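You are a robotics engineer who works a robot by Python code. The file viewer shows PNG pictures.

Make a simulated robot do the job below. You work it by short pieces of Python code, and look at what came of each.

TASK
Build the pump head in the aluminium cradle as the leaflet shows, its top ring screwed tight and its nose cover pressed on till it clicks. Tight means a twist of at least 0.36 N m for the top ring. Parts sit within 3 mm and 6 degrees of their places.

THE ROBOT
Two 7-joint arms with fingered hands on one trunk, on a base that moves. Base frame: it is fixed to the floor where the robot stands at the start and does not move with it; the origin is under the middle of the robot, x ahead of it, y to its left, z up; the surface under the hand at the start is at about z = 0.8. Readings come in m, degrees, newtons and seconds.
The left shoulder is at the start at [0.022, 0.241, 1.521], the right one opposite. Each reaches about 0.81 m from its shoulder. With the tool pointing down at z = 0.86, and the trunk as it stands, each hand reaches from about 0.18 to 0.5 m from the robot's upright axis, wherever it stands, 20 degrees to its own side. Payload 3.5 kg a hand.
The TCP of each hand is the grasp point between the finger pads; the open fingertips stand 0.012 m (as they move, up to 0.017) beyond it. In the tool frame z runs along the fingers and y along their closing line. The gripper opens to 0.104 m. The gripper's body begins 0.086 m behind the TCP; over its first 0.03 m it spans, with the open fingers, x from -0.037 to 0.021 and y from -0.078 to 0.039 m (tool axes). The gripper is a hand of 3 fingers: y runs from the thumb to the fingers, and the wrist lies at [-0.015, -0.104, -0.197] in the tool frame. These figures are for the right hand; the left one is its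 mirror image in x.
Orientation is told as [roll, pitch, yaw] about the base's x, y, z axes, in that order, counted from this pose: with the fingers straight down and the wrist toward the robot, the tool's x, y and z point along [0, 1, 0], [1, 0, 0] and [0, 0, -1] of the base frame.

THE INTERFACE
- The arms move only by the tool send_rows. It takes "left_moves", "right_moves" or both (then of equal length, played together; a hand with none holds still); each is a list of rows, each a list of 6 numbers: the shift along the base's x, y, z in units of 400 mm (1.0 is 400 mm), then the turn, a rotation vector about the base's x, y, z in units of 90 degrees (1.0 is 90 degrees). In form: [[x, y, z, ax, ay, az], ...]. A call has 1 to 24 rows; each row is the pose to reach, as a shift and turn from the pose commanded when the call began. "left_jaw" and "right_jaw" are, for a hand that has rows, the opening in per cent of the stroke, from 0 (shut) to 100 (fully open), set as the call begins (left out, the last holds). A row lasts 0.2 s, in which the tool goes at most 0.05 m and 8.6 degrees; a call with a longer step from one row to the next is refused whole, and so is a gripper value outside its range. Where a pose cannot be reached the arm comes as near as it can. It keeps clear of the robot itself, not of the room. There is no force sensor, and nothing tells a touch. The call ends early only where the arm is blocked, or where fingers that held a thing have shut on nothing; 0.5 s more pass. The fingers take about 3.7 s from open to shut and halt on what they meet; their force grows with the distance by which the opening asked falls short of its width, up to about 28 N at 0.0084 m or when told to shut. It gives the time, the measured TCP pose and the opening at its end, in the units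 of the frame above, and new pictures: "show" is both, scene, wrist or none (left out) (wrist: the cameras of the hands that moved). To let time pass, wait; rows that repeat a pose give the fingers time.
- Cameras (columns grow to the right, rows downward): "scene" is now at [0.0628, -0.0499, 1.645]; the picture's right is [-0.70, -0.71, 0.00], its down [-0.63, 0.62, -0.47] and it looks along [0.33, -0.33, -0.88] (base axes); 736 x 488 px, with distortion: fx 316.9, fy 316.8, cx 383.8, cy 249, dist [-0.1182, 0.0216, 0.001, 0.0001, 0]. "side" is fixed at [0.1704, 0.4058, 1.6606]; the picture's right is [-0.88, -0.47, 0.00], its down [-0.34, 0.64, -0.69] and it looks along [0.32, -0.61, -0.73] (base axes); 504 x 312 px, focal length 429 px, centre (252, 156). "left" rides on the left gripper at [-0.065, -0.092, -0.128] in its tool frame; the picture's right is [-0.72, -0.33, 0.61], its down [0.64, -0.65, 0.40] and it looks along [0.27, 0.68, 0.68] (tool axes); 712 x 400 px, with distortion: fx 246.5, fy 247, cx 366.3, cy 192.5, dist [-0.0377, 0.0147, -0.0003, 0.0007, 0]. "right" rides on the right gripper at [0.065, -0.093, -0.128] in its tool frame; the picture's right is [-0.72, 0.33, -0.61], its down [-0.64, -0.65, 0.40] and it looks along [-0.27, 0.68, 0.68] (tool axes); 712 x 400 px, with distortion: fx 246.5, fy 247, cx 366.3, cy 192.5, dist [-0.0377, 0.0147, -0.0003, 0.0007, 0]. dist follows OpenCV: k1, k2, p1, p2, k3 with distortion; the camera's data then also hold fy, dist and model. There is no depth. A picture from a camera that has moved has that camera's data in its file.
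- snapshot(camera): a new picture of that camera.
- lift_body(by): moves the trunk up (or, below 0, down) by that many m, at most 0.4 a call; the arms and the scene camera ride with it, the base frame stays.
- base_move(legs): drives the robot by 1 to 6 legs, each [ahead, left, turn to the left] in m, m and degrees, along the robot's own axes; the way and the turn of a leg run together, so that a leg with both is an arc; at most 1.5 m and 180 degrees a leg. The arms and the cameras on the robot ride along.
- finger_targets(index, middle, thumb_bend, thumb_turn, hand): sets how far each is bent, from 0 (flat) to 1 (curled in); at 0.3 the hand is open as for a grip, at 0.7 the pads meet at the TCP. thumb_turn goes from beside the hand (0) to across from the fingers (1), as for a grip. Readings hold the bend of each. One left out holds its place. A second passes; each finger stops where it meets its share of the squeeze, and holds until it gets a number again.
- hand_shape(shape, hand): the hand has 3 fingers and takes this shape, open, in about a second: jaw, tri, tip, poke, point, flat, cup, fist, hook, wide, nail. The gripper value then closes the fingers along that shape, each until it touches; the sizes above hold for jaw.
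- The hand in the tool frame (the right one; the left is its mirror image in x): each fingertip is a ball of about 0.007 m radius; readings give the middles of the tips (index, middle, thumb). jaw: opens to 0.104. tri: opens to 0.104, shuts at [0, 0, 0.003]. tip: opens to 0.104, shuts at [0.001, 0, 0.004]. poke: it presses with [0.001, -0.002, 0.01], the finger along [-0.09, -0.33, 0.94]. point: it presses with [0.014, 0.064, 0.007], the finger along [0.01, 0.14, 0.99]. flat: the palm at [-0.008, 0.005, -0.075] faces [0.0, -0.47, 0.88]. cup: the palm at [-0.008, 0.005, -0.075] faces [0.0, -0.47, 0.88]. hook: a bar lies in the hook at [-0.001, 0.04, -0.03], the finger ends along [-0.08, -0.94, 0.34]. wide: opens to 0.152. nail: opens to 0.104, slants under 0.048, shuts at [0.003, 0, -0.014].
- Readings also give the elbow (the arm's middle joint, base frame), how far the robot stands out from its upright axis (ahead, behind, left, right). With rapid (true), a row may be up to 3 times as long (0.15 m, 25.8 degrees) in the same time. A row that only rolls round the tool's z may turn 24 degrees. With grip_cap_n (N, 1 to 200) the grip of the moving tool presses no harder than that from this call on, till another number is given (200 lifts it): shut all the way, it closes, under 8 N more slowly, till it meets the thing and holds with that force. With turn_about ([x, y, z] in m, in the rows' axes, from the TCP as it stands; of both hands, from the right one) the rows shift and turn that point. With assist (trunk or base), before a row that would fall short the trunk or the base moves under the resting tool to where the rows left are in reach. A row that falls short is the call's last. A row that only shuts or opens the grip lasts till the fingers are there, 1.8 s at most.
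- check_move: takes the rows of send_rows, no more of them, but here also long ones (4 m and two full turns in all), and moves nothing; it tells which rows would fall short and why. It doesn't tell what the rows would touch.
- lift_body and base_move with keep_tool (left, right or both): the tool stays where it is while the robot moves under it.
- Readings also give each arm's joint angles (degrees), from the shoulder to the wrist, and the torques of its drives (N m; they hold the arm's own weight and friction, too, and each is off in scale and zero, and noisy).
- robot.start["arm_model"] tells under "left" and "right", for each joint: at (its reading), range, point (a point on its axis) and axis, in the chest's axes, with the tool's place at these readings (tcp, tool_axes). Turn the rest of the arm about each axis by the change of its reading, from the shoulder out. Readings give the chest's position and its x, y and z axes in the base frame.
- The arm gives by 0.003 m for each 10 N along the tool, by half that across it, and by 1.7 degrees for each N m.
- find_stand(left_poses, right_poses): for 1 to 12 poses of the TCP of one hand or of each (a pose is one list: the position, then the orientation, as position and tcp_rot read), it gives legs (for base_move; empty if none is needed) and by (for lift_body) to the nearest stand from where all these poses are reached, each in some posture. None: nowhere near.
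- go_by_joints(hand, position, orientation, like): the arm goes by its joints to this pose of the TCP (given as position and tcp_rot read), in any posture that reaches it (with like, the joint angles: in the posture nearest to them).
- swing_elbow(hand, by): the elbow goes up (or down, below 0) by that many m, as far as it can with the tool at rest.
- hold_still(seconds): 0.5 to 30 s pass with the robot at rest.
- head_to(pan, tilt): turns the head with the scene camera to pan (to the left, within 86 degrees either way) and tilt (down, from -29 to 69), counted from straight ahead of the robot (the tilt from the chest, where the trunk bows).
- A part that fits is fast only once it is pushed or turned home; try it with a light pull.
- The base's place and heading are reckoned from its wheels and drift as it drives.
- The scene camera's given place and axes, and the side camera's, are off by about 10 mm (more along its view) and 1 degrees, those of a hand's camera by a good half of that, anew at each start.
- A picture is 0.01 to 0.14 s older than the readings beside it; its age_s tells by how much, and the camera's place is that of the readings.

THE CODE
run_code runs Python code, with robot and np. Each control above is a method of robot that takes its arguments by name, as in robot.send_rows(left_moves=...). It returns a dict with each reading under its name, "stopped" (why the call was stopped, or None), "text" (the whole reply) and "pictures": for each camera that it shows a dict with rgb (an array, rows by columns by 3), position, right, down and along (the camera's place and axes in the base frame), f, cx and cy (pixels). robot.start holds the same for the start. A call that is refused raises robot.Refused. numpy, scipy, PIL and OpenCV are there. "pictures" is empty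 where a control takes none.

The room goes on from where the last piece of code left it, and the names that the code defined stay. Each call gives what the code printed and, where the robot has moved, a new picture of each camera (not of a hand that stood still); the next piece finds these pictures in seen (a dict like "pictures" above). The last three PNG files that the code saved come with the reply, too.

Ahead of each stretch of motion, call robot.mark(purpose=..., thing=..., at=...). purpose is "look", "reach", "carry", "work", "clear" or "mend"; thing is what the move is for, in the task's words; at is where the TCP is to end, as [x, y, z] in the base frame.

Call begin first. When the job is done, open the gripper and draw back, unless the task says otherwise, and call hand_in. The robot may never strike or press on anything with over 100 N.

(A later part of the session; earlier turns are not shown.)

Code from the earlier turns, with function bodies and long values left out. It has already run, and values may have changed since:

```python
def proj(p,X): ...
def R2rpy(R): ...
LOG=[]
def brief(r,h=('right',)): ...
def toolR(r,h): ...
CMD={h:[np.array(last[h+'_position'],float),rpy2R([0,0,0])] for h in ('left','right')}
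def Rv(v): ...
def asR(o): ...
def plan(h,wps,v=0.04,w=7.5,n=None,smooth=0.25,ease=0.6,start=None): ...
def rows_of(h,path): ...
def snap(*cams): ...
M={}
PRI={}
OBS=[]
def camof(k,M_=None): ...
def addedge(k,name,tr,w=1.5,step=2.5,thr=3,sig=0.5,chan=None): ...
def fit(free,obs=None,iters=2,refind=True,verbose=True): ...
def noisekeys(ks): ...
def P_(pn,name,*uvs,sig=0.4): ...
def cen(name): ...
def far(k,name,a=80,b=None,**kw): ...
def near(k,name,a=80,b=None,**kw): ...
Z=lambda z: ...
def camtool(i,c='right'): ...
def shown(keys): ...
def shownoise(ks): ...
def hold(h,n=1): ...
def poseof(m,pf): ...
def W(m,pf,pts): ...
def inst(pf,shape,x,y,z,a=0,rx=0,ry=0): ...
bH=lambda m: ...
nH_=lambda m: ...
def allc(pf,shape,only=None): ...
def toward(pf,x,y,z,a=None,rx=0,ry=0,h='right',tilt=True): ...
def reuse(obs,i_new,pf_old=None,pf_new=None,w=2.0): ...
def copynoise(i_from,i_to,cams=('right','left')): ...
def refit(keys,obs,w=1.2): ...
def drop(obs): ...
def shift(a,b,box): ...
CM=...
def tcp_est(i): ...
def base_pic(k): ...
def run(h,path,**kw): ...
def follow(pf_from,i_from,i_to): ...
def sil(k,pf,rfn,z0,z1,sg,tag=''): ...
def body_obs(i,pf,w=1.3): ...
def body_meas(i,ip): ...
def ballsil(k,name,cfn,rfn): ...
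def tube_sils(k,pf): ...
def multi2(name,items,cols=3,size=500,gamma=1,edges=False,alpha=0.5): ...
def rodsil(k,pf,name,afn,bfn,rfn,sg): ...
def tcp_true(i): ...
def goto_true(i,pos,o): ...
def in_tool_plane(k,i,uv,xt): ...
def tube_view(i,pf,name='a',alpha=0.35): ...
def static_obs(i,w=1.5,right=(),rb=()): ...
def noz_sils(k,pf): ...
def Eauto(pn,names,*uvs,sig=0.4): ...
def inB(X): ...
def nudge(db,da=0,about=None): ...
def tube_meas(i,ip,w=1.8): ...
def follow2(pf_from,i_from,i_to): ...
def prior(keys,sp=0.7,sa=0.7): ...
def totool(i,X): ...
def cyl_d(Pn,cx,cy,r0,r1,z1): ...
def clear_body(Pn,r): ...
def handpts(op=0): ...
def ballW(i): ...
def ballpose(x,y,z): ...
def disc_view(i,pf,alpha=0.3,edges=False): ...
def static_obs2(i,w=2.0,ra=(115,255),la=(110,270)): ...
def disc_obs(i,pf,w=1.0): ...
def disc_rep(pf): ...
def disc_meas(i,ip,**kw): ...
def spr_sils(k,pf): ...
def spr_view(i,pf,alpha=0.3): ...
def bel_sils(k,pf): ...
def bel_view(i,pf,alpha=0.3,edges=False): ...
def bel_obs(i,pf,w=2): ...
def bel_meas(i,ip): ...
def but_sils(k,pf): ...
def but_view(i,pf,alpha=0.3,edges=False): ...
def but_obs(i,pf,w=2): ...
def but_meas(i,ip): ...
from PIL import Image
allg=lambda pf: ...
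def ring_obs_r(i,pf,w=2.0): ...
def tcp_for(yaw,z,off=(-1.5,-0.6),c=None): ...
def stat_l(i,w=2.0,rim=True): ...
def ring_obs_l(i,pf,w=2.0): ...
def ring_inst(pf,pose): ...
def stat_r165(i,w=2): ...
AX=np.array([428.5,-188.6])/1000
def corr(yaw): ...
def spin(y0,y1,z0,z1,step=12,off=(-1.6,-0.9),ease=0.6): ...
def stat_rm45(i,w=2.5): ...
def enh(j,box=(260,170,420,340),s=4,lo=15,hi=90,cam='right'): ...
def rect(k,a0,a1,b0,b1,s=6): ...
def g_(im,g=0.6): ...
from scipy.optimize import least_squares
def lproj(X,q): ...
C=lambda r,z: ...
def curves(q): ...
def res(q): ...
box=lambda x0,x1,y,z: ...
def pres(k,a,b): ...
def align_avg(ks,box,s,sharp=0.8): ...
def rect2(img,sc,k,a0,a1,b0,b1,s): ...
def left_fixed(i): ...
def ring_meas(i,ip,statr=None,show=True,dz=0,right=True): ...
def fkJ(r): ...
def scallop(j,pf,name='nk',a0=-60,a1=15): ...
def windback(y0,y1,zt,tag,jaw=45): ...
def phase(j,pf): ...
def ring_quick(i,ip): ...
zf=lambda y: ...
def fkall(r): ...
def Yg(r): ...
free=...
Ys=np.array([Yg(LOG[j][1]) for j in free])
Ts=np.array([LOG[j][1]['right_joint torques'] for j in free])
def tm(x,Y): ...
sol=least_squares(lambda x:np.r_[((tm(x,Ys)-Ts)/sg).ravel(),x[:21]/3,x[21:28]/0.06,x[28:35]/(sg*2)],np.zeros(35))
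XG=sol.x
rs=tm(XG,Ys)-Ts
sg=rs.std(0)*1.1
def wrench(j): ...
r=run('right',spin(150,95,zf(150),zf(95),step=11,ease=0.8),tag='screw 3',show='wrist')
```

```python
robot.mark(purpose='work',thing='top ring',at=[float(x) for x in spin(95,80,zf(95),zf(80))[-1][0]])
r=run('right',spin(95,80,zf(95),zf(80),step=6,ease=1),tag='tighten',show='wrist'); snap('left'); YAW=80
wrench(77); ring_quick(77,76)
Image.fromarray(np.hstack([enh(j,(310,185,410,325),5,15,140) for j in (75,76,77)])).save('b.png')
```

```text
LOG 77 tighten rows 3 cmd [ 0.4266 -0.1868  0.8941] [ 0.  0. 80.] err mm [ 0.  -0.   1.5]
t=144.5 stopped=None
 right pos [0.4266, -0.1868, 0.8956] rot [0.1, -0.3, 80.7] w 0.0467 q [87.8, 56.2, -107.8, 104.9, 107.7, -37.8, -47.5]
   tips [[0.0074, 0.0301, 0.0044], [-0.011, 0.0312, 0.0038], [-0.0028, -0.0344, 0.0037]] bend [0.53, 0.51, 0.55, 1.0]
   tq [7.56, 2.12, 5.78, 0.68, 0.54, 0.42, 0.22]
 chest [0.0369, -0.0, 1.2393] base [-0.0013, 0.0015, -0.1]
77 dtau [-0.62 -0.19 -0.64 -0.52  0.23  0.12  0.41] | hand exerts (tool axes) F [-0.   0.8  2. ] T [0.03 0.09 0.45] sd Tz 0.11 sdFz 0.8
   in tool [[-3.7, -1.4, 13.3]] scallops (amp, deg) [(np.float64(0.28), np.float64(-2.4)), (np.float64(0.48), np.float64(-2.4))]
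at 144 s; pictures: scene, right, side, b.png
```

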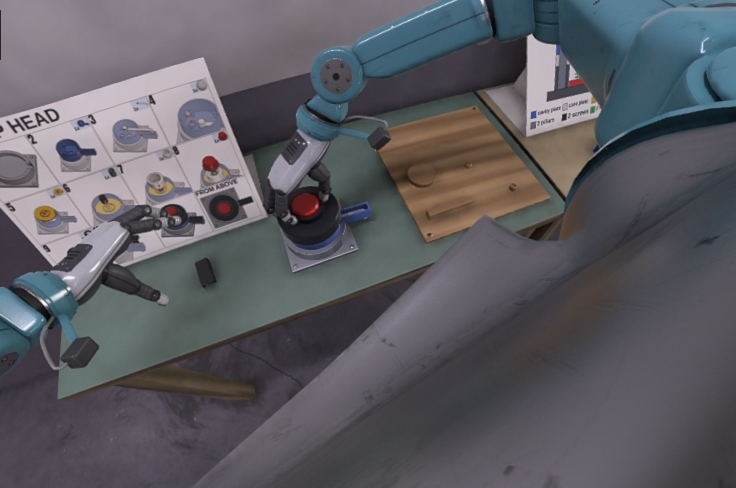

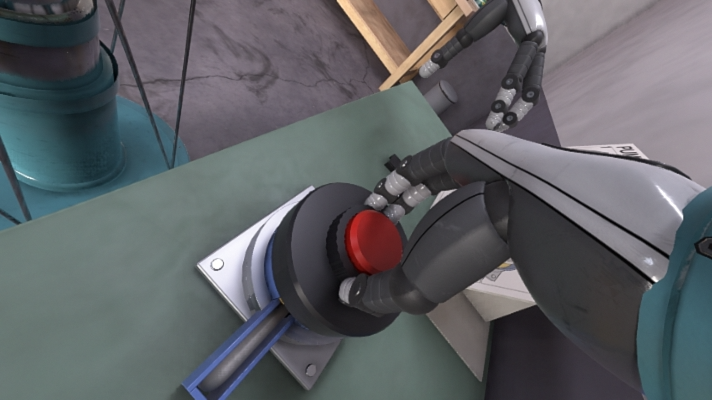

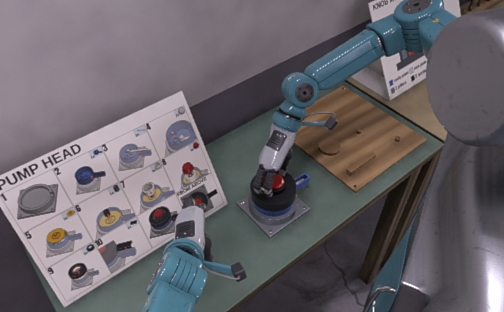

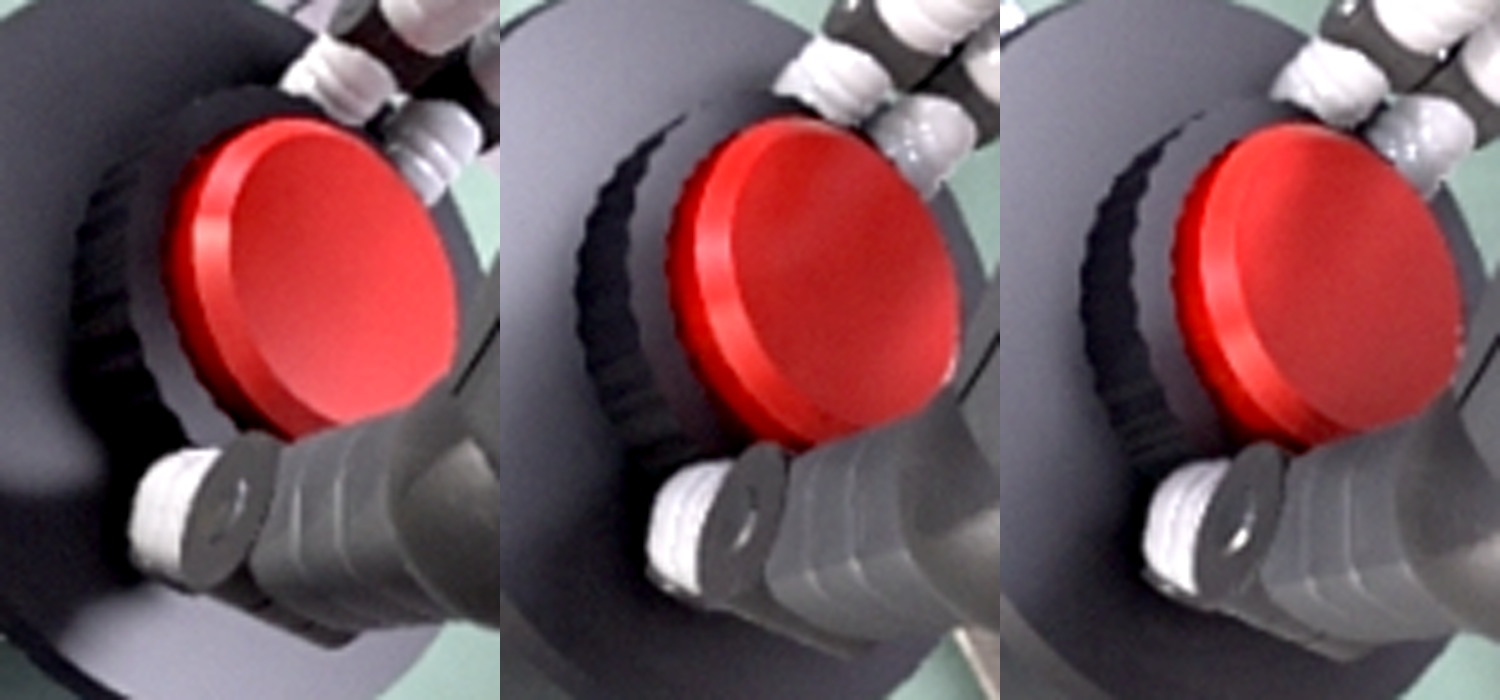

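```python
robot.mark(purpose='work',thing='top ring',at=[float(x) for x in spin(80,68,zf(80),zf(68))[-1][0]])
r=run('right',spin(80,68,zf(80),zf(68),step=4,ease=1),tag='tighten',show='wrist'); snap('left'); YAW=68
wrench(78); ring_quick(78,77)
Image.fromarray(np.hstack([enh(j,(310,185,410,325),5,15,140) for j in (76,77,78)])).save('b.png')
Image.fromarray(np.hstack([enh(j,(445,70,585,205),4,15,200,'left') for j in (76,77,78)])).save('a.png')
```

```text
LOG 78 tighten rows 3 cmd [ 0.4268 -0.1866  0.894 ] [ 0.  0. 68.] err mm [-2.1 -0.   1.7]
t=145.7 stopped=None
 right pos [0.4247, -0.1866, 0.8957] rot [-0.1, -0.2, 69.5] w 0.0464 q [91.0, 57.6, -113.1, 110.1, 93.7, -30.2, -25.2]
   tips [[0.0074, 0.0301, 0.0044], [-0.0118, 0.0319, 0.0036], [-0.001, -0.0344, 0.0033]] bend [0.53, 0.51, 0.57, 1.0]
   tq [7.26, 3.42, 5.76, -0.42, 0.17, 0.67, 0.31]
 chest [0.0354, 0.0009, 1.2398] base [-0.0013, 0.0015, -0.1]
78 dtau [-0.64  1.32 -0.58 -1.61  0.03  0.23  0.5 ] | hand exerts (tool axes) F [-1.8  0.1  3.3] T [-0.16  0.    0.74] sd Tz 0.11 sdFz 0.9
   in tool [[-4.7, -1.2, 13.3]] scallops (amp, deg) [(np.float64(0.34), np.float64(3.9)), (np.float64(0.46), np.float64(3.6))]
at 146 s; pictures: scene, right, side, b.png, a.png
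```

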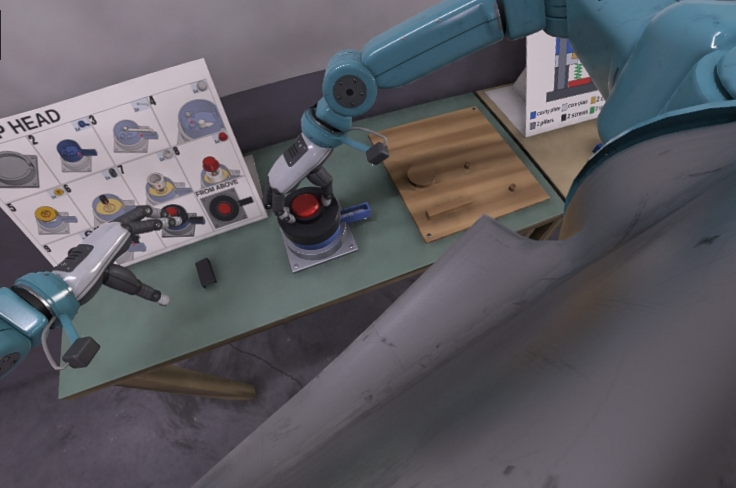

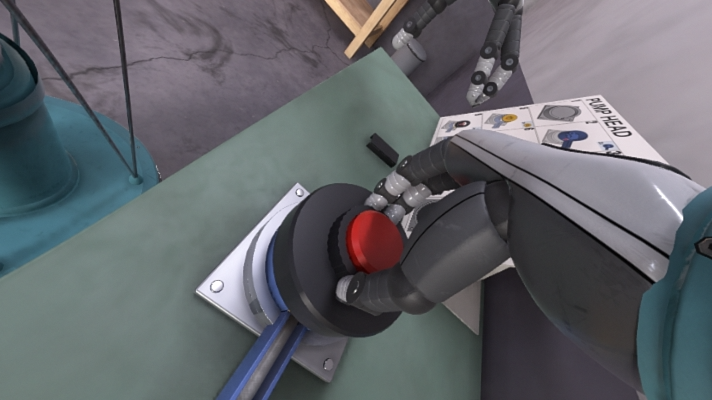

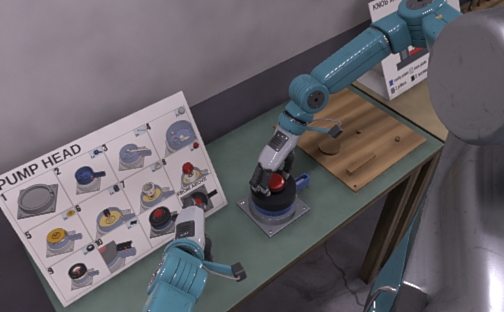

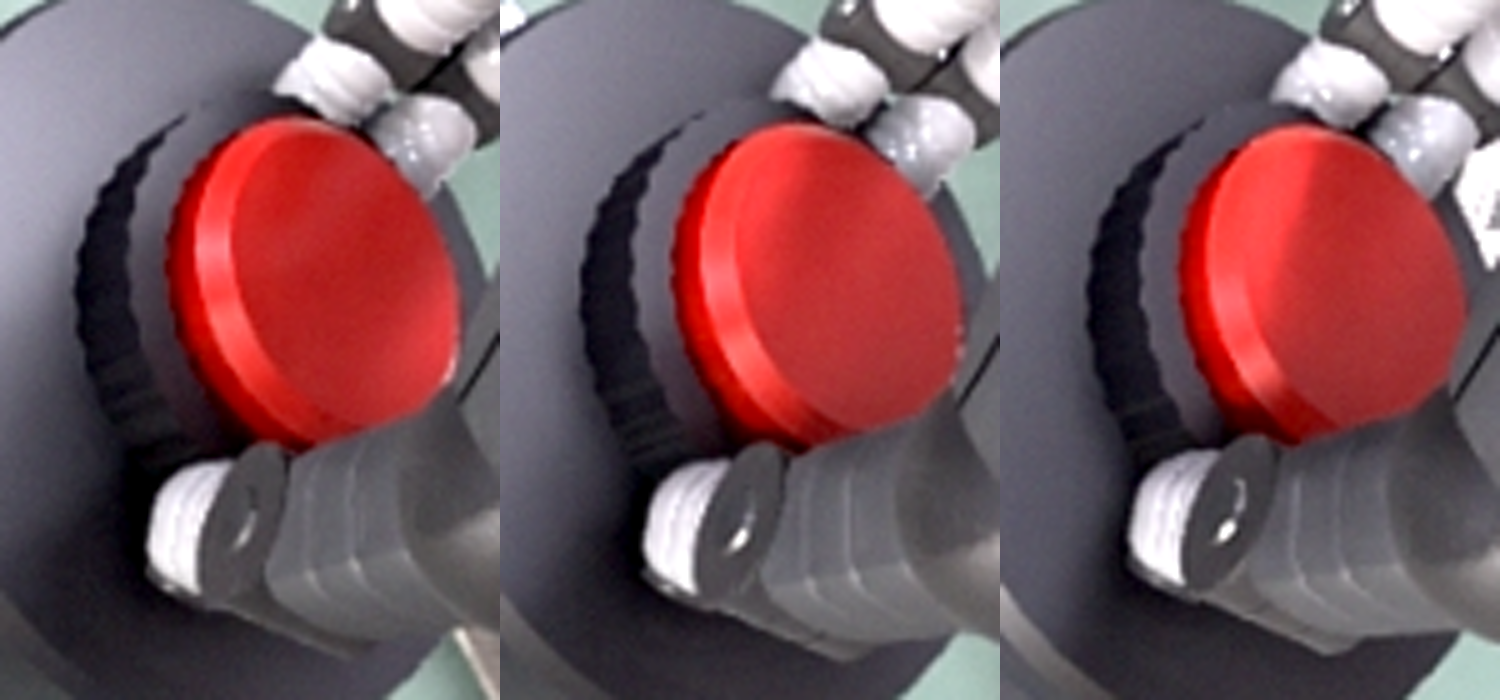

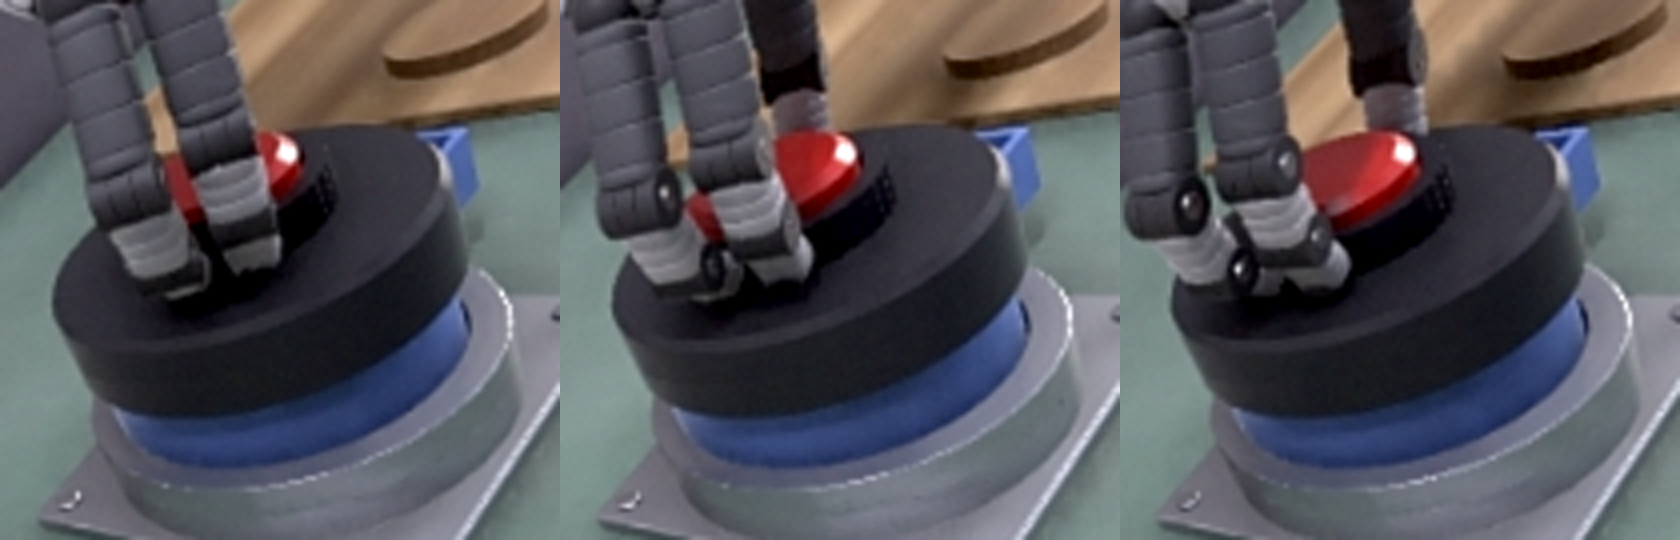

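```python
robot.mark(purpose='clear',thing='top ring',at=[float(x) for x in CMD['right'][0]+[0,0,0.035]])
r=run('right',hold('right',1),jaw=44,tag='ring released',show='both'); snap('left')
wrench(79); ring_quick(79,78)
cvp=np.array([0.510,0.022,0.805])
its=[((j,'right'),cvp,55,[],[]) for j in (25,43,56,75,78,26)]
multi2('a',its,cols=3,size=600,gamma=0.5)
for k in [(j,c) for j in range(len(LOG)) for c in LOG[j][2] if c in('left','right')]:
    p=camof(k); uv=proj(p,cvp[None])[0]; d=np.dot(cvp-p['position'],p['along'])
    if d>0.02 and 10<uv[0]<700 and 10<uv[1]<390 and (k[1]=='right' or k[0]<3): print(k,uv.round(),round(np.linalg.norm(cvp-p['position']),3),end=' ; ')
```

```text
LOG 79 ring released rows 1 cmd [ 0.4268 -0.1866  0.894 ] [ 0.  0. 68.] err mm [ 0.2 -1.4  1. ]
t=147.2 stopped=None
 right pos [0.427, -0.188, 0.895] rot [-0.1, -0.1, 68.0] w 0.0696 q [91.2, 57.8, -113.4, 110.4, 91.9, -29.7, -22.6]
   tips [[0.0057, 0.041, 0.0033], [-0.0105, 0.0445, 0.003], [0.0, -0.0424, 0.0029]] bend [0.44, 0.41, 0.44, 0.99]
   tq [7.19, 0.93, 5.75, 0.65, 0.07, 0.34, -0.16]
 chest [0.0355, 0.0008, 1.2398] base [-0.0013, 0.0015, -0.1]
79 dtau [-0.7  -0.9  -0.59 -0.58 -0.05 -0.13  0.02] | hand exerts (tool axes) F [-1.   1.5  3. ] T [ 0.18  0.11 -0.  ] sd Tz 0.12 sdFz 0.9
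   in tool [[-2.8, -0.2, 13.0]] scallops (amp, deg) [(np.float64(0.35), np.float64(3.1)), (np.float64(0.45), np.float64(2.7))]
(0, 'right') [26. 24.] 0.579 ; (0, 'left') [383. 204.] 0.512 ; (1, 'left') [454. 355.] 0.383 ; (1, 'right') [28. 27.] 0.579 ; (2, 'left') [418. 316.] 0.298 ; (7, 'right') [438. 207.] 0.397 ; (8, 'right') [440. 206.] 0.394 ; (9, 'right') [441. 211.] 0.393 ; (10, 'right') [446. 209.] 0.388 ; (11, 'right') [419. 201.] 0.417 ; (16, 'right') [99. 57.] 0.282 ; (17, 'right') [96. 51.] 0.275 ; (18, 'right') [86. 15.] 0.255 ; (20, 'right') [95. 74.] 0.291 ; (25, 'right') [141. 194.] 0.298 ; (26, 'right') [134. 182.] 0.282 ; (28, 'right') [130. 193.] 0.314 ; (41, 'right') [107.  69.] 0.288 ; (42, 'right') [113.  72.] 0.289 ; (43, 'right') [110.  55.] 0.276 ; (44, 'right') [103.  79.] 0.294 ; (48, 'right') [105.  63.] 0.286 ; (49, 'right') [108.  53.] 0.277 ; (50, 'right') [106.  51.] 0.276 ; (51, 'right') [110.  82.] 0.297 ; (55, 'right') [110.  81.] 0.3 ; (56, 'right') [112.  86.] 0.299 ; (58, 'right') [109. 100.] 0.326 ; (62, 'right') [393.  17.] 0.762 ; (69, 'right') [429. 217.] 0.406 ; (70, 'right') [353. 122.] 0.382 ; (71, 'right') [204.  70.] 0.321 ; (75, 'right') [457. 343.] 0.384 ; (76, 'right') [419. 197.] 0.404 ; (77, 'right') [399. 167.] 0.4 ; (78, 'right') [382. 147.] 0.394 ; (79, 'right') [378. 143.] 0.392 ;
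at 147 s; pictures: scene, right, side, a.png
```

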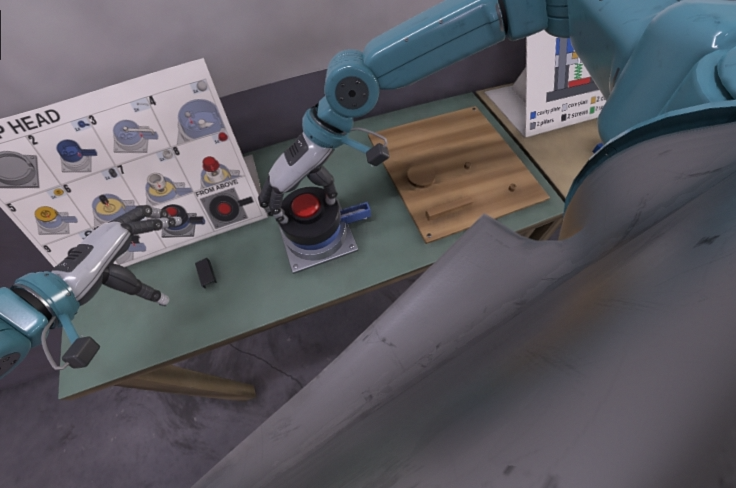

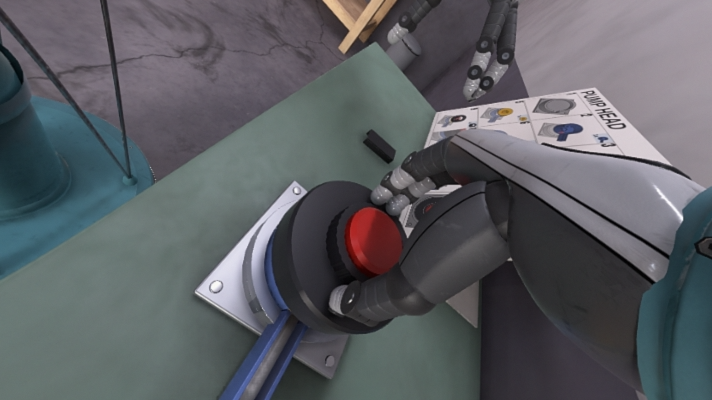

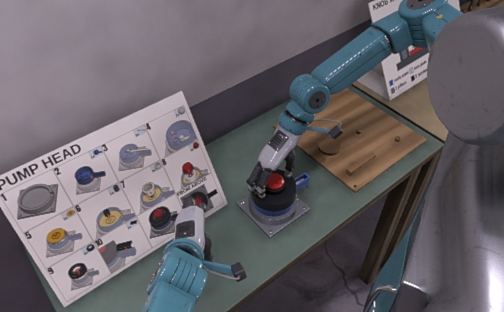

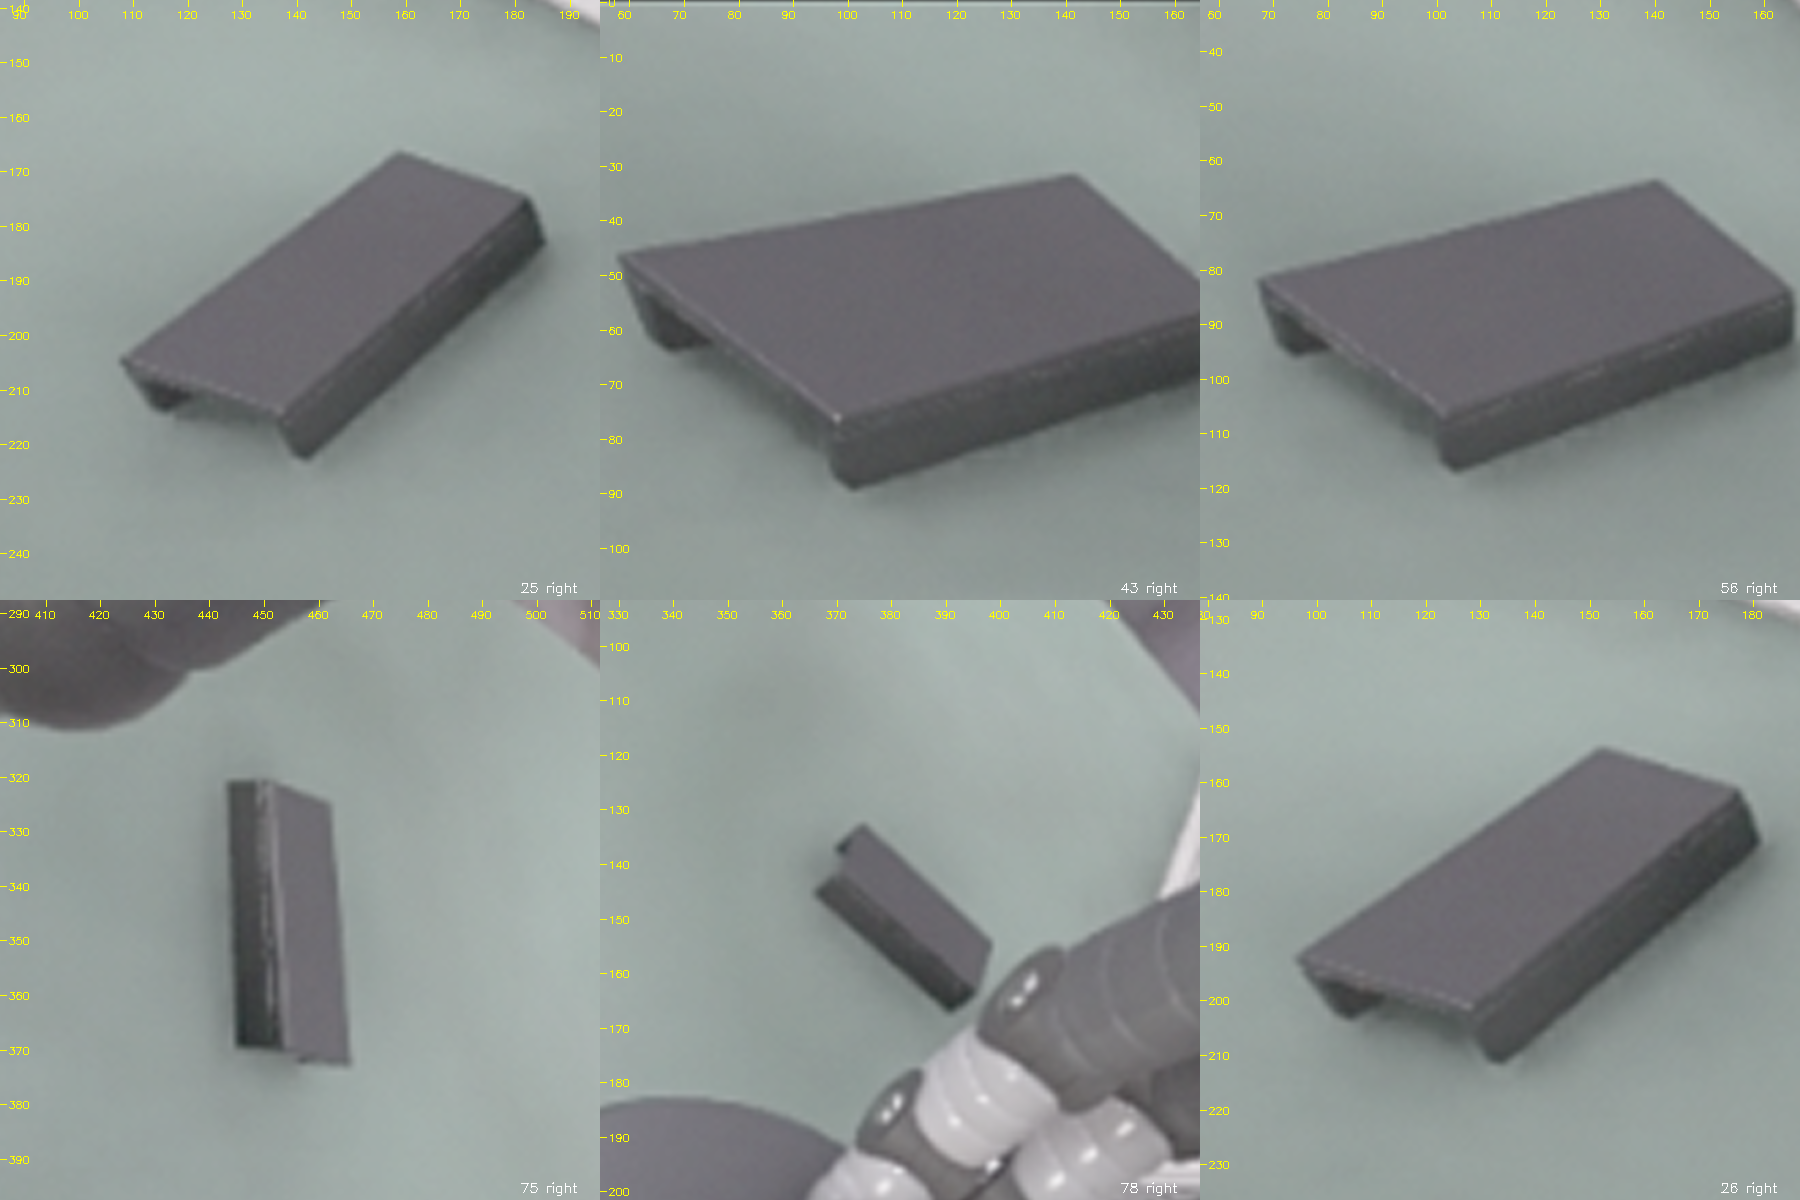

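```python
M.update(dict(CL=26.5,CW=12.1,CH=11.0,CT=2.2))
COV={}
for sx,nx in((1,'p'),(-1,'m')):
    for sy,ny in((1,'p'),(-1,'m')):
        COV['T'+nx+ny]=('p',lambda m,sx=sx,sy=sy:(sx*m['CL'],sy*m['CW'],m['CH']))
        COV['B'+nx+ny]=('p',lambda m,sx=sx,sy=sy:(sx*m['CL'],sy*m['CW'],0))
        COV['v'+nx+ny]=('l',lambda m,sx=sx,sy=sy:[(sx*m['CL'],sy*m['CW'],0),(sx*m['CL'],sy*m['CW'],m['CH'])])
        COV['w'+nx+ny]=('l',lambda m,sx=sx,sy=sy:[(sx*m['CL'],sy*(m['CW']-m['CT']),0),(sx*m['CL'],sy*(m['CW']-m['CT']),m['CH']-m['CT'])])
    COV['e'+nx]=('l',lambda m,sx=sx:[(sx*m['CL'],-m['CW'],m['CH']),(sx*m['CL'],m['CW'],m['CH'])])
    COV['u'+nx]=('l',lambda m,sx=sx:[(sx*m['CL'],-m['CW']+m['CT'],m['CH']-m['CT']),(sx*m['CL'],m['CW']-m['CT'],m['CH']-m['CT'])])
    COV['t'+nx]=('l',lambda m,sy=sx:[(-m['CL'],sy*m['CW'],m['CH']),(m['CL'],sy*m['CW'],m['CH'])])
    COV['b'+nx]=('l',lambda m,sy=sx:[(-m['CL'],sy*m['CW'],0),(m['CL'],sy*m['CW'],0)])
KC=inst('CC',COV,510,22,800.1,-12)
n0=len(OBS)
P_('a','CCTmp',(120,359),(617,256),(1257,279),(863,823),(1295,958),sig=0.7)
P_('a','CCTpp',(400,150),(1075,173),(1657,179),(352,1066),(993,942),(1602,746),sig=0.7)
P_('a','CCTpm',(530,196),(1794,291),(1742,789),sig=0.7)
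P_('a','CCBmm',(306,461),(854,491),(1456,473),(226,781),(812,893),(1500,1065),sig=0.7)
P_('a','CCBpm',(546,243),(1795,341),(236,1047),(951,1014),(1762,840),sig=0.7)
O=OBS[n0:]
PRI['CCz']=(800.1,0.4)
fit(['CCx','CCy','CCz','CCa','CL','CW','CH'],O)
ks=[(j,'right') for j in (25,43,56,75,78,26,58,50,70,79)]
n0=len(OBS)
for k in ks:
    for n in ('tp','bm')+(('ep','vmp','wmm','um') if k[0]<60 else (('em',) if k[0]==75 else ('ep','um'))): addedge(k,'CC'+n,(0.1,0.9),w=2,step=1.5)
O3=OBS[n0:]
NK=noisekeys(ks); keep={k:M[k] for k in NK}
refit(['CCx','CCy','CCz','CCa','CL','CW','CH','CT']+NK,O3); fit(['CCx','CCy','CCz','CCa','CL','CW','CH','CT']+NK,O3)
cl=lambda pf:[pf+n for n,(kd,_) in COV.items() if kd=='l']
multi2('a',[((j,'right'),cvp,60,cl('CC'),[]) for j in (25,43,56,75,78,26)],cols=3,size=600,gamma=0.5,alpha=0.35)
M.update(keep)
```

```text
CCx=511.97(0.30) CCy=15.43(0.26) CCz=799.96(0.33) CCa=-15.12(0.29) CL=26.62(0.14) CW=12.34(0.16) CH=11.85(0.41)

CCx=511.93(0.42) CCy=15.35(0.42) CCz=799.92(0.36) CCa=-15.21(0.10) CL=26.68(0.07) CW=12.52(0.08) CH=12.07(0.17) CT=2.56(0.14)
25ri:CCtp n35 -0.09/0.09 | 25ri:CCbm n32 0.10/0.10 | 25ri:CCep n15 0.09/0.09 | 25ri:CCvmp n6 -0.02/0.05 | 25ri:CCwmm n5 0.07/0.07 | 25ri:CCum n6 -0.38/0.38 | 43ri:CCtp n46 0.00/0.10 | 43ri:CCbm n39 -0.01/0.11 | 43ri:CCep n21 -0.10/0.10 | 43ri:CCvmp n9 0.10/0.10 | 43ri:CCwmm n5 0.09/0.29 | 43ri:CCum n10 0.04/0.11 | 56ri:CCtp n41 0.00/0.10 | 56ri:CCbm n36 0.09/0.10 | 56ri:CCep n18 0.00/0.00 | 56ri:CCvmp n7 -0.00/0.10 | 56ri:CCwmm n3 -0.02/0.02 | 56ri:CCum n9 0.09/0.09 | 75ri:CCtp n26 0.00/0.10 | 75ri:CCbm n26 -0.00/0.00 | 75ri:CCem n7 -0.08/0.08 | 78ri:CCtp n18 -0.00/0.00 | 78ri:CCbm n18 -0.01/0.01 | 78ri:CCep n6 -0.01/0.05 | 78ri:CCum n2 0.33/0.35 | 26ri:CCtp n37 0.01/0.01 | 26ri:CCbm n34 -0.00/0.10 | 26ri:CCep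 n15 0.00/0.00 | 26ri:CCvmp n8 -0.00/0.10 | 26ri:CCwmm n5 0.08/0.08 | 26ri:CCum n9 -0.10/0.10 | 58ri:CCtp n38 0.00/0.10 | 58ri:CCbm n34 0.00/0.10 | 58ri:CCep n17 -0.02/0.02 | 58ri:CCvmp n6 0.09/0.10 | 58ri:CCwmm n3 0.14/0.14 | 58ri:CCum n3 -0.75/0.75 | 50ri:CCtp n47 0.00/0.10 | 50ri:CCbm n39 -0.01/0.09 | 50ri:CCep n21 0.01/0.01 | 50ri:CCvmp n9 0.10/0.10 | 50ri:CCwmm n5 0.08/0.08 | 50ri:CCum n10 -0.05/0.10 | 70ri:CCtp n19 0.00/0.00 | 70ri:CCbm n19 0.00/0.00 | 70ri:CCep n7 -0.12/0.12 | 70ri:CCum n2 0.42/0.55 | 79ri:CCtp n18 -0.00/0.00 | 79ri:CCbm n18 -0.00/0.00 | 79ri:CCep n6 0.00/0.10 | 79ri:CCum n2 0.40/0.50
at 147 s; pictures: a.png
```

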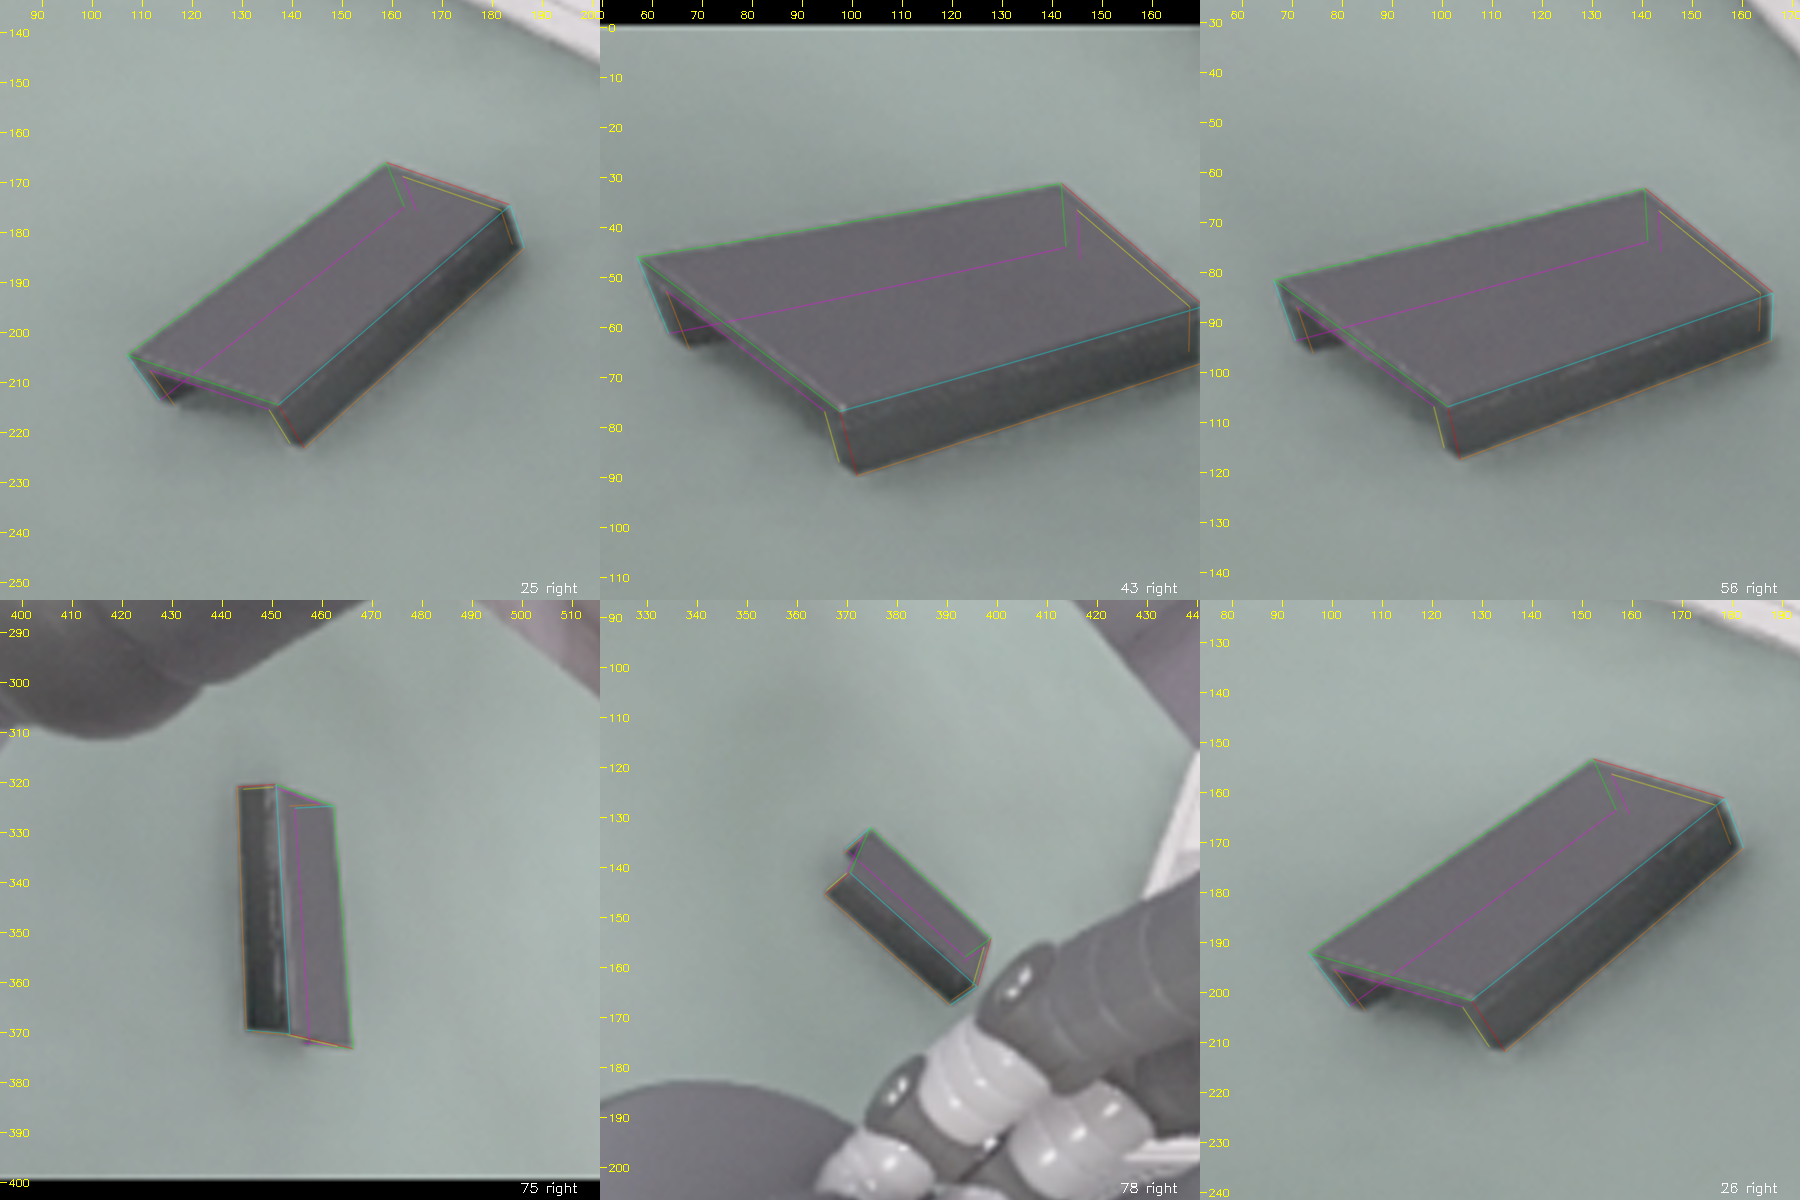

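```python
def run2(pl,pr,lj=None,rj=None,tag='',show='both',**kw):
    n=max(len(pl),len(pr)); pl=pl+[pl[-1]]*(n-len(pl)); pr=pr+[pr[-1]]*(n-len(pr))
    a=dict(left_moves=rows_of('left',pl),right_moves=rows_of('right',pr),show=show)
    if lj is not None: a['left_jaw']=float(lj)
    if rj is not None: a['right_jaw']=float(rj)
    r=robot.send_rows(**a,**kw)
    short=[l for l in r['text'].split('\n') if 'reach' in l or 'short' in l or 'block' in l or 'stop' in l]
    LOG.append((tag,r,dict(r['pictures'])))
    for h,p in(('left',pl),('right',pr)):
        if r['stopped'] or short: print('!!!',r['stopped'],short); CMD[h]=[np.array(r[h+'_position']),toolR(r,h)]
        else: CMD[h]=[p[-1][0].copy(),p[-1][1].copy()]
        print('LOG',len(LOG)-1,tag,h,'rows',n,'cmd',CMD[h][0],R2rpy(CMD[h][1]).round(1),'err mm',((np.array(r[h+'_position'])-CMD[h][0])*1000).round(1))
    CM[len(LOG)-1]=(CMD['right'][0].copy(),CMD['right'][1].copy()); brief(r,('left','right')); return r
def check2(pl,pr):
    n=max(len(pl),len(pr)); pl=pl+[pl[-1]]*(n-len(pl)); pr=pr+[pr[-1]]*(n-len(pr))
    print(robot.check_move(left_moves=rows_of('left',pl),right_moves=rows_of('right',pr))['text'])
A3=np.r_[AX,0]
nose=A3+0.0842*np.array([np.cos(np.radians(-114.5)),np.sin(np.radians(-114.5)),0])
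V=lambda *a:np.array(a,float)
for yl in(-25,-35,-45,-55):
    Rl=asR(yl); tl=A3+0.015*Rl[:,0]
    pl=[(V(0.40,0.125,0.955),Rl)]*5+[(V(0.41,0.02,0.95),Rl),(tl+[0,0.03,0.945],Rl),(tl+[0,0,0.93],Rl),(tl+[0,0,0.891],Rl),(tl+[0,0,0.891],Rl)]
    pr=[(V(0.432,-0.175,0.93),asR(69)),(V(0.49,-0.04,0.9),asR(73)),(V(0.512,0.015,0.8135),asR(75)),(V(0.5,-0.01,0.88),asR(80)),(V(0.47,-0.1,0.935),asR(100)),(V(0.43,-0.19,0.94),asR(125)),(nose+[0,0,0.92],asR(150)),(nose+[0,0,0.89],asR(155.5)),(nose+[0,0,0.865],asR(155.5)),(nose+[0,0,0.84],asR(155.5))]
    print(yl); check2(pl,pr)
```

```text
-25
every row is in reach
left fingertips at the last pose, as now bent (base frame): [[0.485, -0.204, 0.887], [0.493, -0.189, 0.886], [0.381, -0.149, 0.888]]
right fingertips at the last pose, as now bent (base frame): [[0.354, -0.254, 0.836], [0.358, -0.237, 0.837], [0.433, -0.283, 0.837]]
-35
every row is in reach
left fingertips at the last pose, as now bent (base frame): [[0.481, -0.213, 0.887], [0.491, -0.2, 0.886], [0.388, -0.141, 0.888]]
right fingertips at the last pose, as now bent (base frame): [[0.354, -0.254, 0.836], [0.358, -0.237, 0.837], [0.433, -0.283, 0.837]]
-45
every row is in reach
left fingertips at the last pose, as now bent (base frame): [[0.476, -0.222, 0.887], [0.488, -0.211, 0.886], [0.397, -0.135, 0.888]]
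right fingertips at the last pose, as now bent (base frame): [[0.354, -0.254, 0.836], [0.358, -0.237, 0.837], [0.433, -0.283, 0.837]]
-55
every row is in reach
left fingertips at the last pose, as now bent (base frame): [[0.469, -0.23, 0.887], [0.483, -0.221, 0.886], [0.407, -0.13, 0.888]]
right fingertips at the last pose, as now bent (base frame): [[0.354, -0.254, 0.836], [0.358, -0.237, 0.837], [0.433, -0.283, 0.837]]
at 147 s; pictures: scene, side
```

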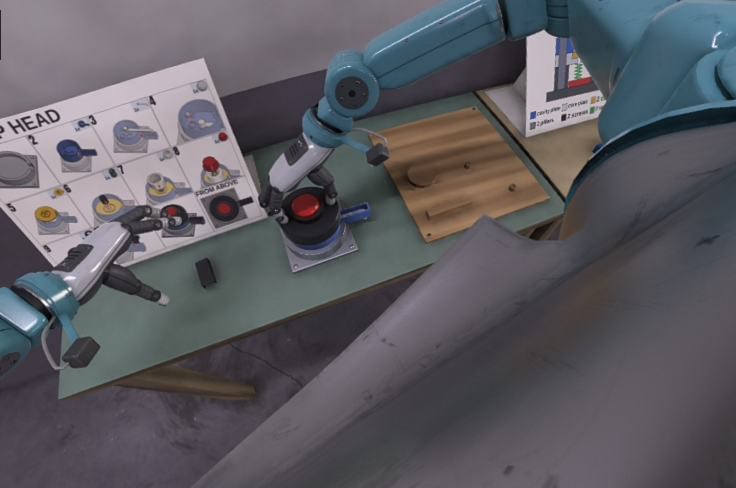

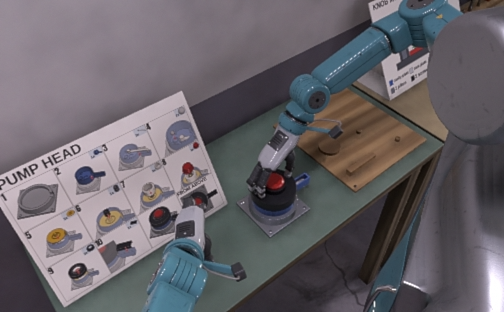

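```python
def stat_rg(i,w=2.5):
    n0=len(OBS); kr=(i,'right'); near(kr,'cout',70,70,w=w); near(kr,'cin',40,40,w=w); return OBS[n0:]
M.update({'G78x':428.6,'G78y':-188.4,'G78z':854.2})
ring_meas(79,78,stat_rg,show=False)
p0,R0_=CMD['right']
YC=M['CCa']+90; RCv=asR(YC)
tc=V(M['CCx'],M['CCy'],0)/1000+RCv[:,0]*0.001
pl=plan('left',[((0.395,0.095,0.95),(-6,-10,-42))],v=0.035)
pr=plan('right',[(p0+[0,0,0.028],None,0.012),(p0+[0.006,0.016,0.036],69,0.02)],n=len(pl),smooth=0.1)
print([p.round(4) for p,_ in pr]); check2(pl,pr)
robot.mark(purpose='clear',thing='top ring',at=[float(x) for x in pr[-1][0]])
run2(pl,pr,tag='clear ring',show='wrist')
robot.mark(purpose='reach',thing='nose cover',at=[float(tc[0]),float(tc[1]),0.8135])
pr=plan('right',[((0.468,-0.085,0.925),72),(tc+[-0.003,-0.007,0.865],YC),(tc+[0,0,0.838],YC,0.025)],v=0.04)
print([p.round(4) for p,_ in pr])
run('right',pr,jaw=27,tag='above cover',show='both'); snap('left');
```

```text
G79x=429.1 G79y=-188.6 G79z=854.7 G79rx=-0.1 G79ry=0.4
(79, 'right') [ 0.18 -0.64 -0.57 -0.01  0.01  0.02]
(79, 'left') [ 0.28  0.05  0.24  0.01  0.01 -0.05]
ring bot,underside [[0.11, 0.08, 35.0], [-0.01, 0.21, 61.0]]
in tool [[-2.84, -0.19, 13.12], [-2.66, -0.42, 40.91]]
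[array([ 0.4268, -0.1866,  0.9014]), array([ 0.4268, -0.1866,  0.9137]), array([ 0.429 , -0.1808,  0.9248]), array([ 0.4328, -0.1706,  0.93  ])]
every row is in reach
left fingertips at the last pose, as now bent (base frame): [[0.433, 0.053, 0.957], [0.446, 0.065, 0.954], [0.352, 0.135, 0.937]]
right fingertips at the last pose, as now bent (base frame): [[0.443, -0.13, 0.926], [0.46, -0.133, 0.927], [0.418, -0.211, 0.927]]
LOG 80 clear ring left rows 4 cmd [0.395 0.095 0.95 ] [ -6. -10. -42.] err mm [-0.3  2.3 -0.7]
LOG 80 clear ring right rows 4 cmd [ 0.4328 -0.1706  0.93  ] [ 0.  0. 69.] err mm [-0.  -0.6 -0.5]
t=148.6 stopped=None
 left pos [0.3947, 0.0973, 0.9493] rot [-6.0, -10.1, -41.8] w 0.1037 q [78.6, 56.9, -97.4, 132.9, 34.8, -42.5, 55.2]
   tips [[-0.0062, 0.058, 0.0028], [0.0115, 0.0595, 0.0047], [-0.0003, -0.059, 0.0018]] bend [0.3, 0.3, 0.3, 0.97]
   tq [8.78, 1.17, 7.33, 2.85, -0.27, 0.37, 0.08]
 right pos [0.4328, -0.1712, 0.9295] rot [-0.1, -0.2, 68.8] w 0.0641 q [96.8, 56.1, -113.0, 112.2, 93.9, -33.3, -19.4]
   tips [[0.0065, 0.0392, 0.003], [-0.0113, 0.0408, 0.0036], [-0.0004, -0.0401, 0.0028]] bend [0.45, 0.45, 0.46, 0.99]
   tq [7.59, 1.29, 6.71, 0.81, 0.17, 0.55, -0.22]
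 chest [0.0366, 0.0004, 1.2398] base [-0.0013, 0.0015, -0.1]
[array([ 0.4409, -0.1509,  0.9289]), array([ 0.4544, -0.1182,  0.9267]), array([ 0.4674, -0.0868,  0.9199]), array([ 0.4799, -0.0572,  0.9068]), array([ 0.4919, -0.029 ,  0.8891]), array([ 0.5022, -0.0049,  0.8705]), array([0.5095, 0.0123, 0.8508]), array([0.511 , 0.0156, 0.838 ])]
LOG 81 above cover rows 8 cmd [0.511  0.0156 0.838 ] [ 0.   0.  74.8] err mm [ 0.7 -1.7  1.1]
t=150.8 stopped=None
 right pos [0.5117, 0.0139, 0.8391] rot [0.0, 0.2, 74.8] w 0.0405 q [80.5, 14.9, -106.1, 69.8, 100.4, -31.9, -28.6]
   tips [[0.0059, 0.0288, 0.0037], [-0.0107, 0.0284, 0.0039], [0.0002, -0.0284, 0.0032]] bend [0.54, 0.54, 0.54, 1.0]
   tq [10.67, 0.92, 6.43, 0.6, 0.31, 0.34, -0.2]
 chest [0.0363, 0.001, 1.2396] base [-0.0013, 0.0015, -0.1]
at 151 s; pictures: scene, right, left, side
```

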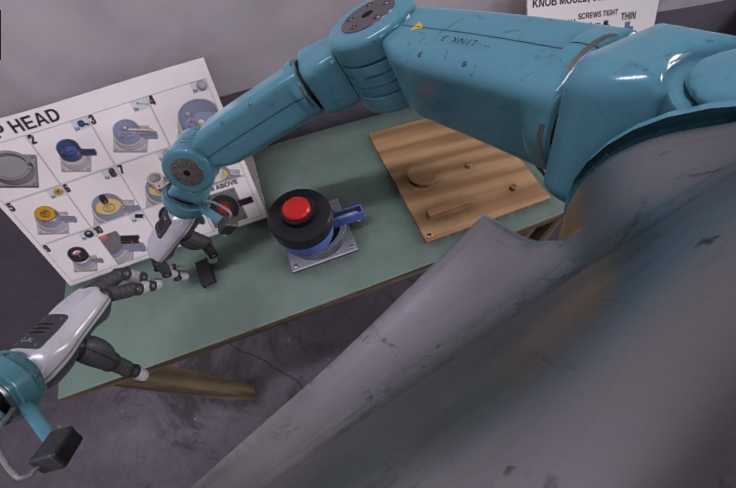

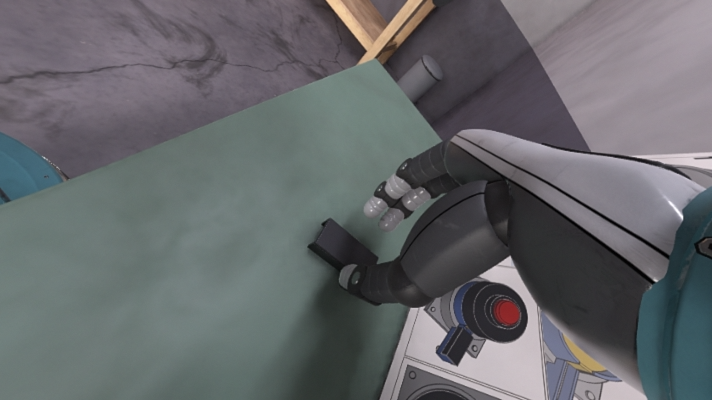

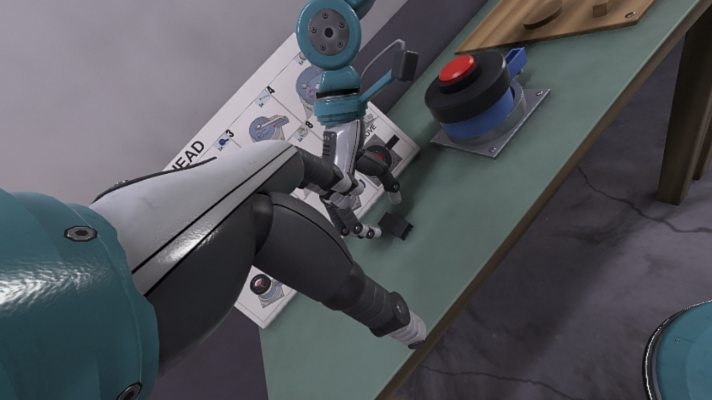

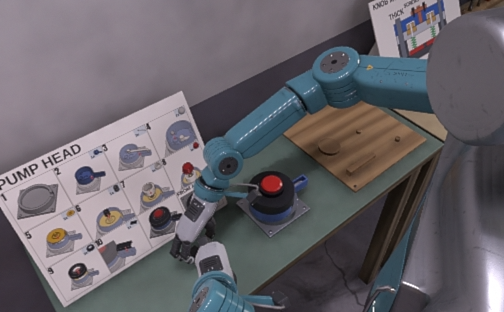

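```python
snap('side')
c=V(0.4285,-0.1886,0.855)
print(list(LOG[80][2].keys()))
multi2('a',[((80,'right'),c,130,['cout','BBnol','BBnor'],[]),((80,'left'),c,70,['cout','G79bot','G79top','BBnol','BBnor'],[]),((79,'scene'),c,65,['cout','G79bot','G79top','BBnol','BBnor'],[]),((81,'side'),c,45,['cout','G79bot','G79top','BBnol','BBnor'],[]),((81,'left'),c,70,['cout','G79bot','G79top','BBnol','BBnor'],[]),((81,'scene'),c,65,['cout','G79bot','G79top','BBnol','BBnor'],[])],cols=3,size=640,gamma=0.6,alpha=0.3)
```

```text
['right', 'left']
at 151 s; pictures: a.png
```

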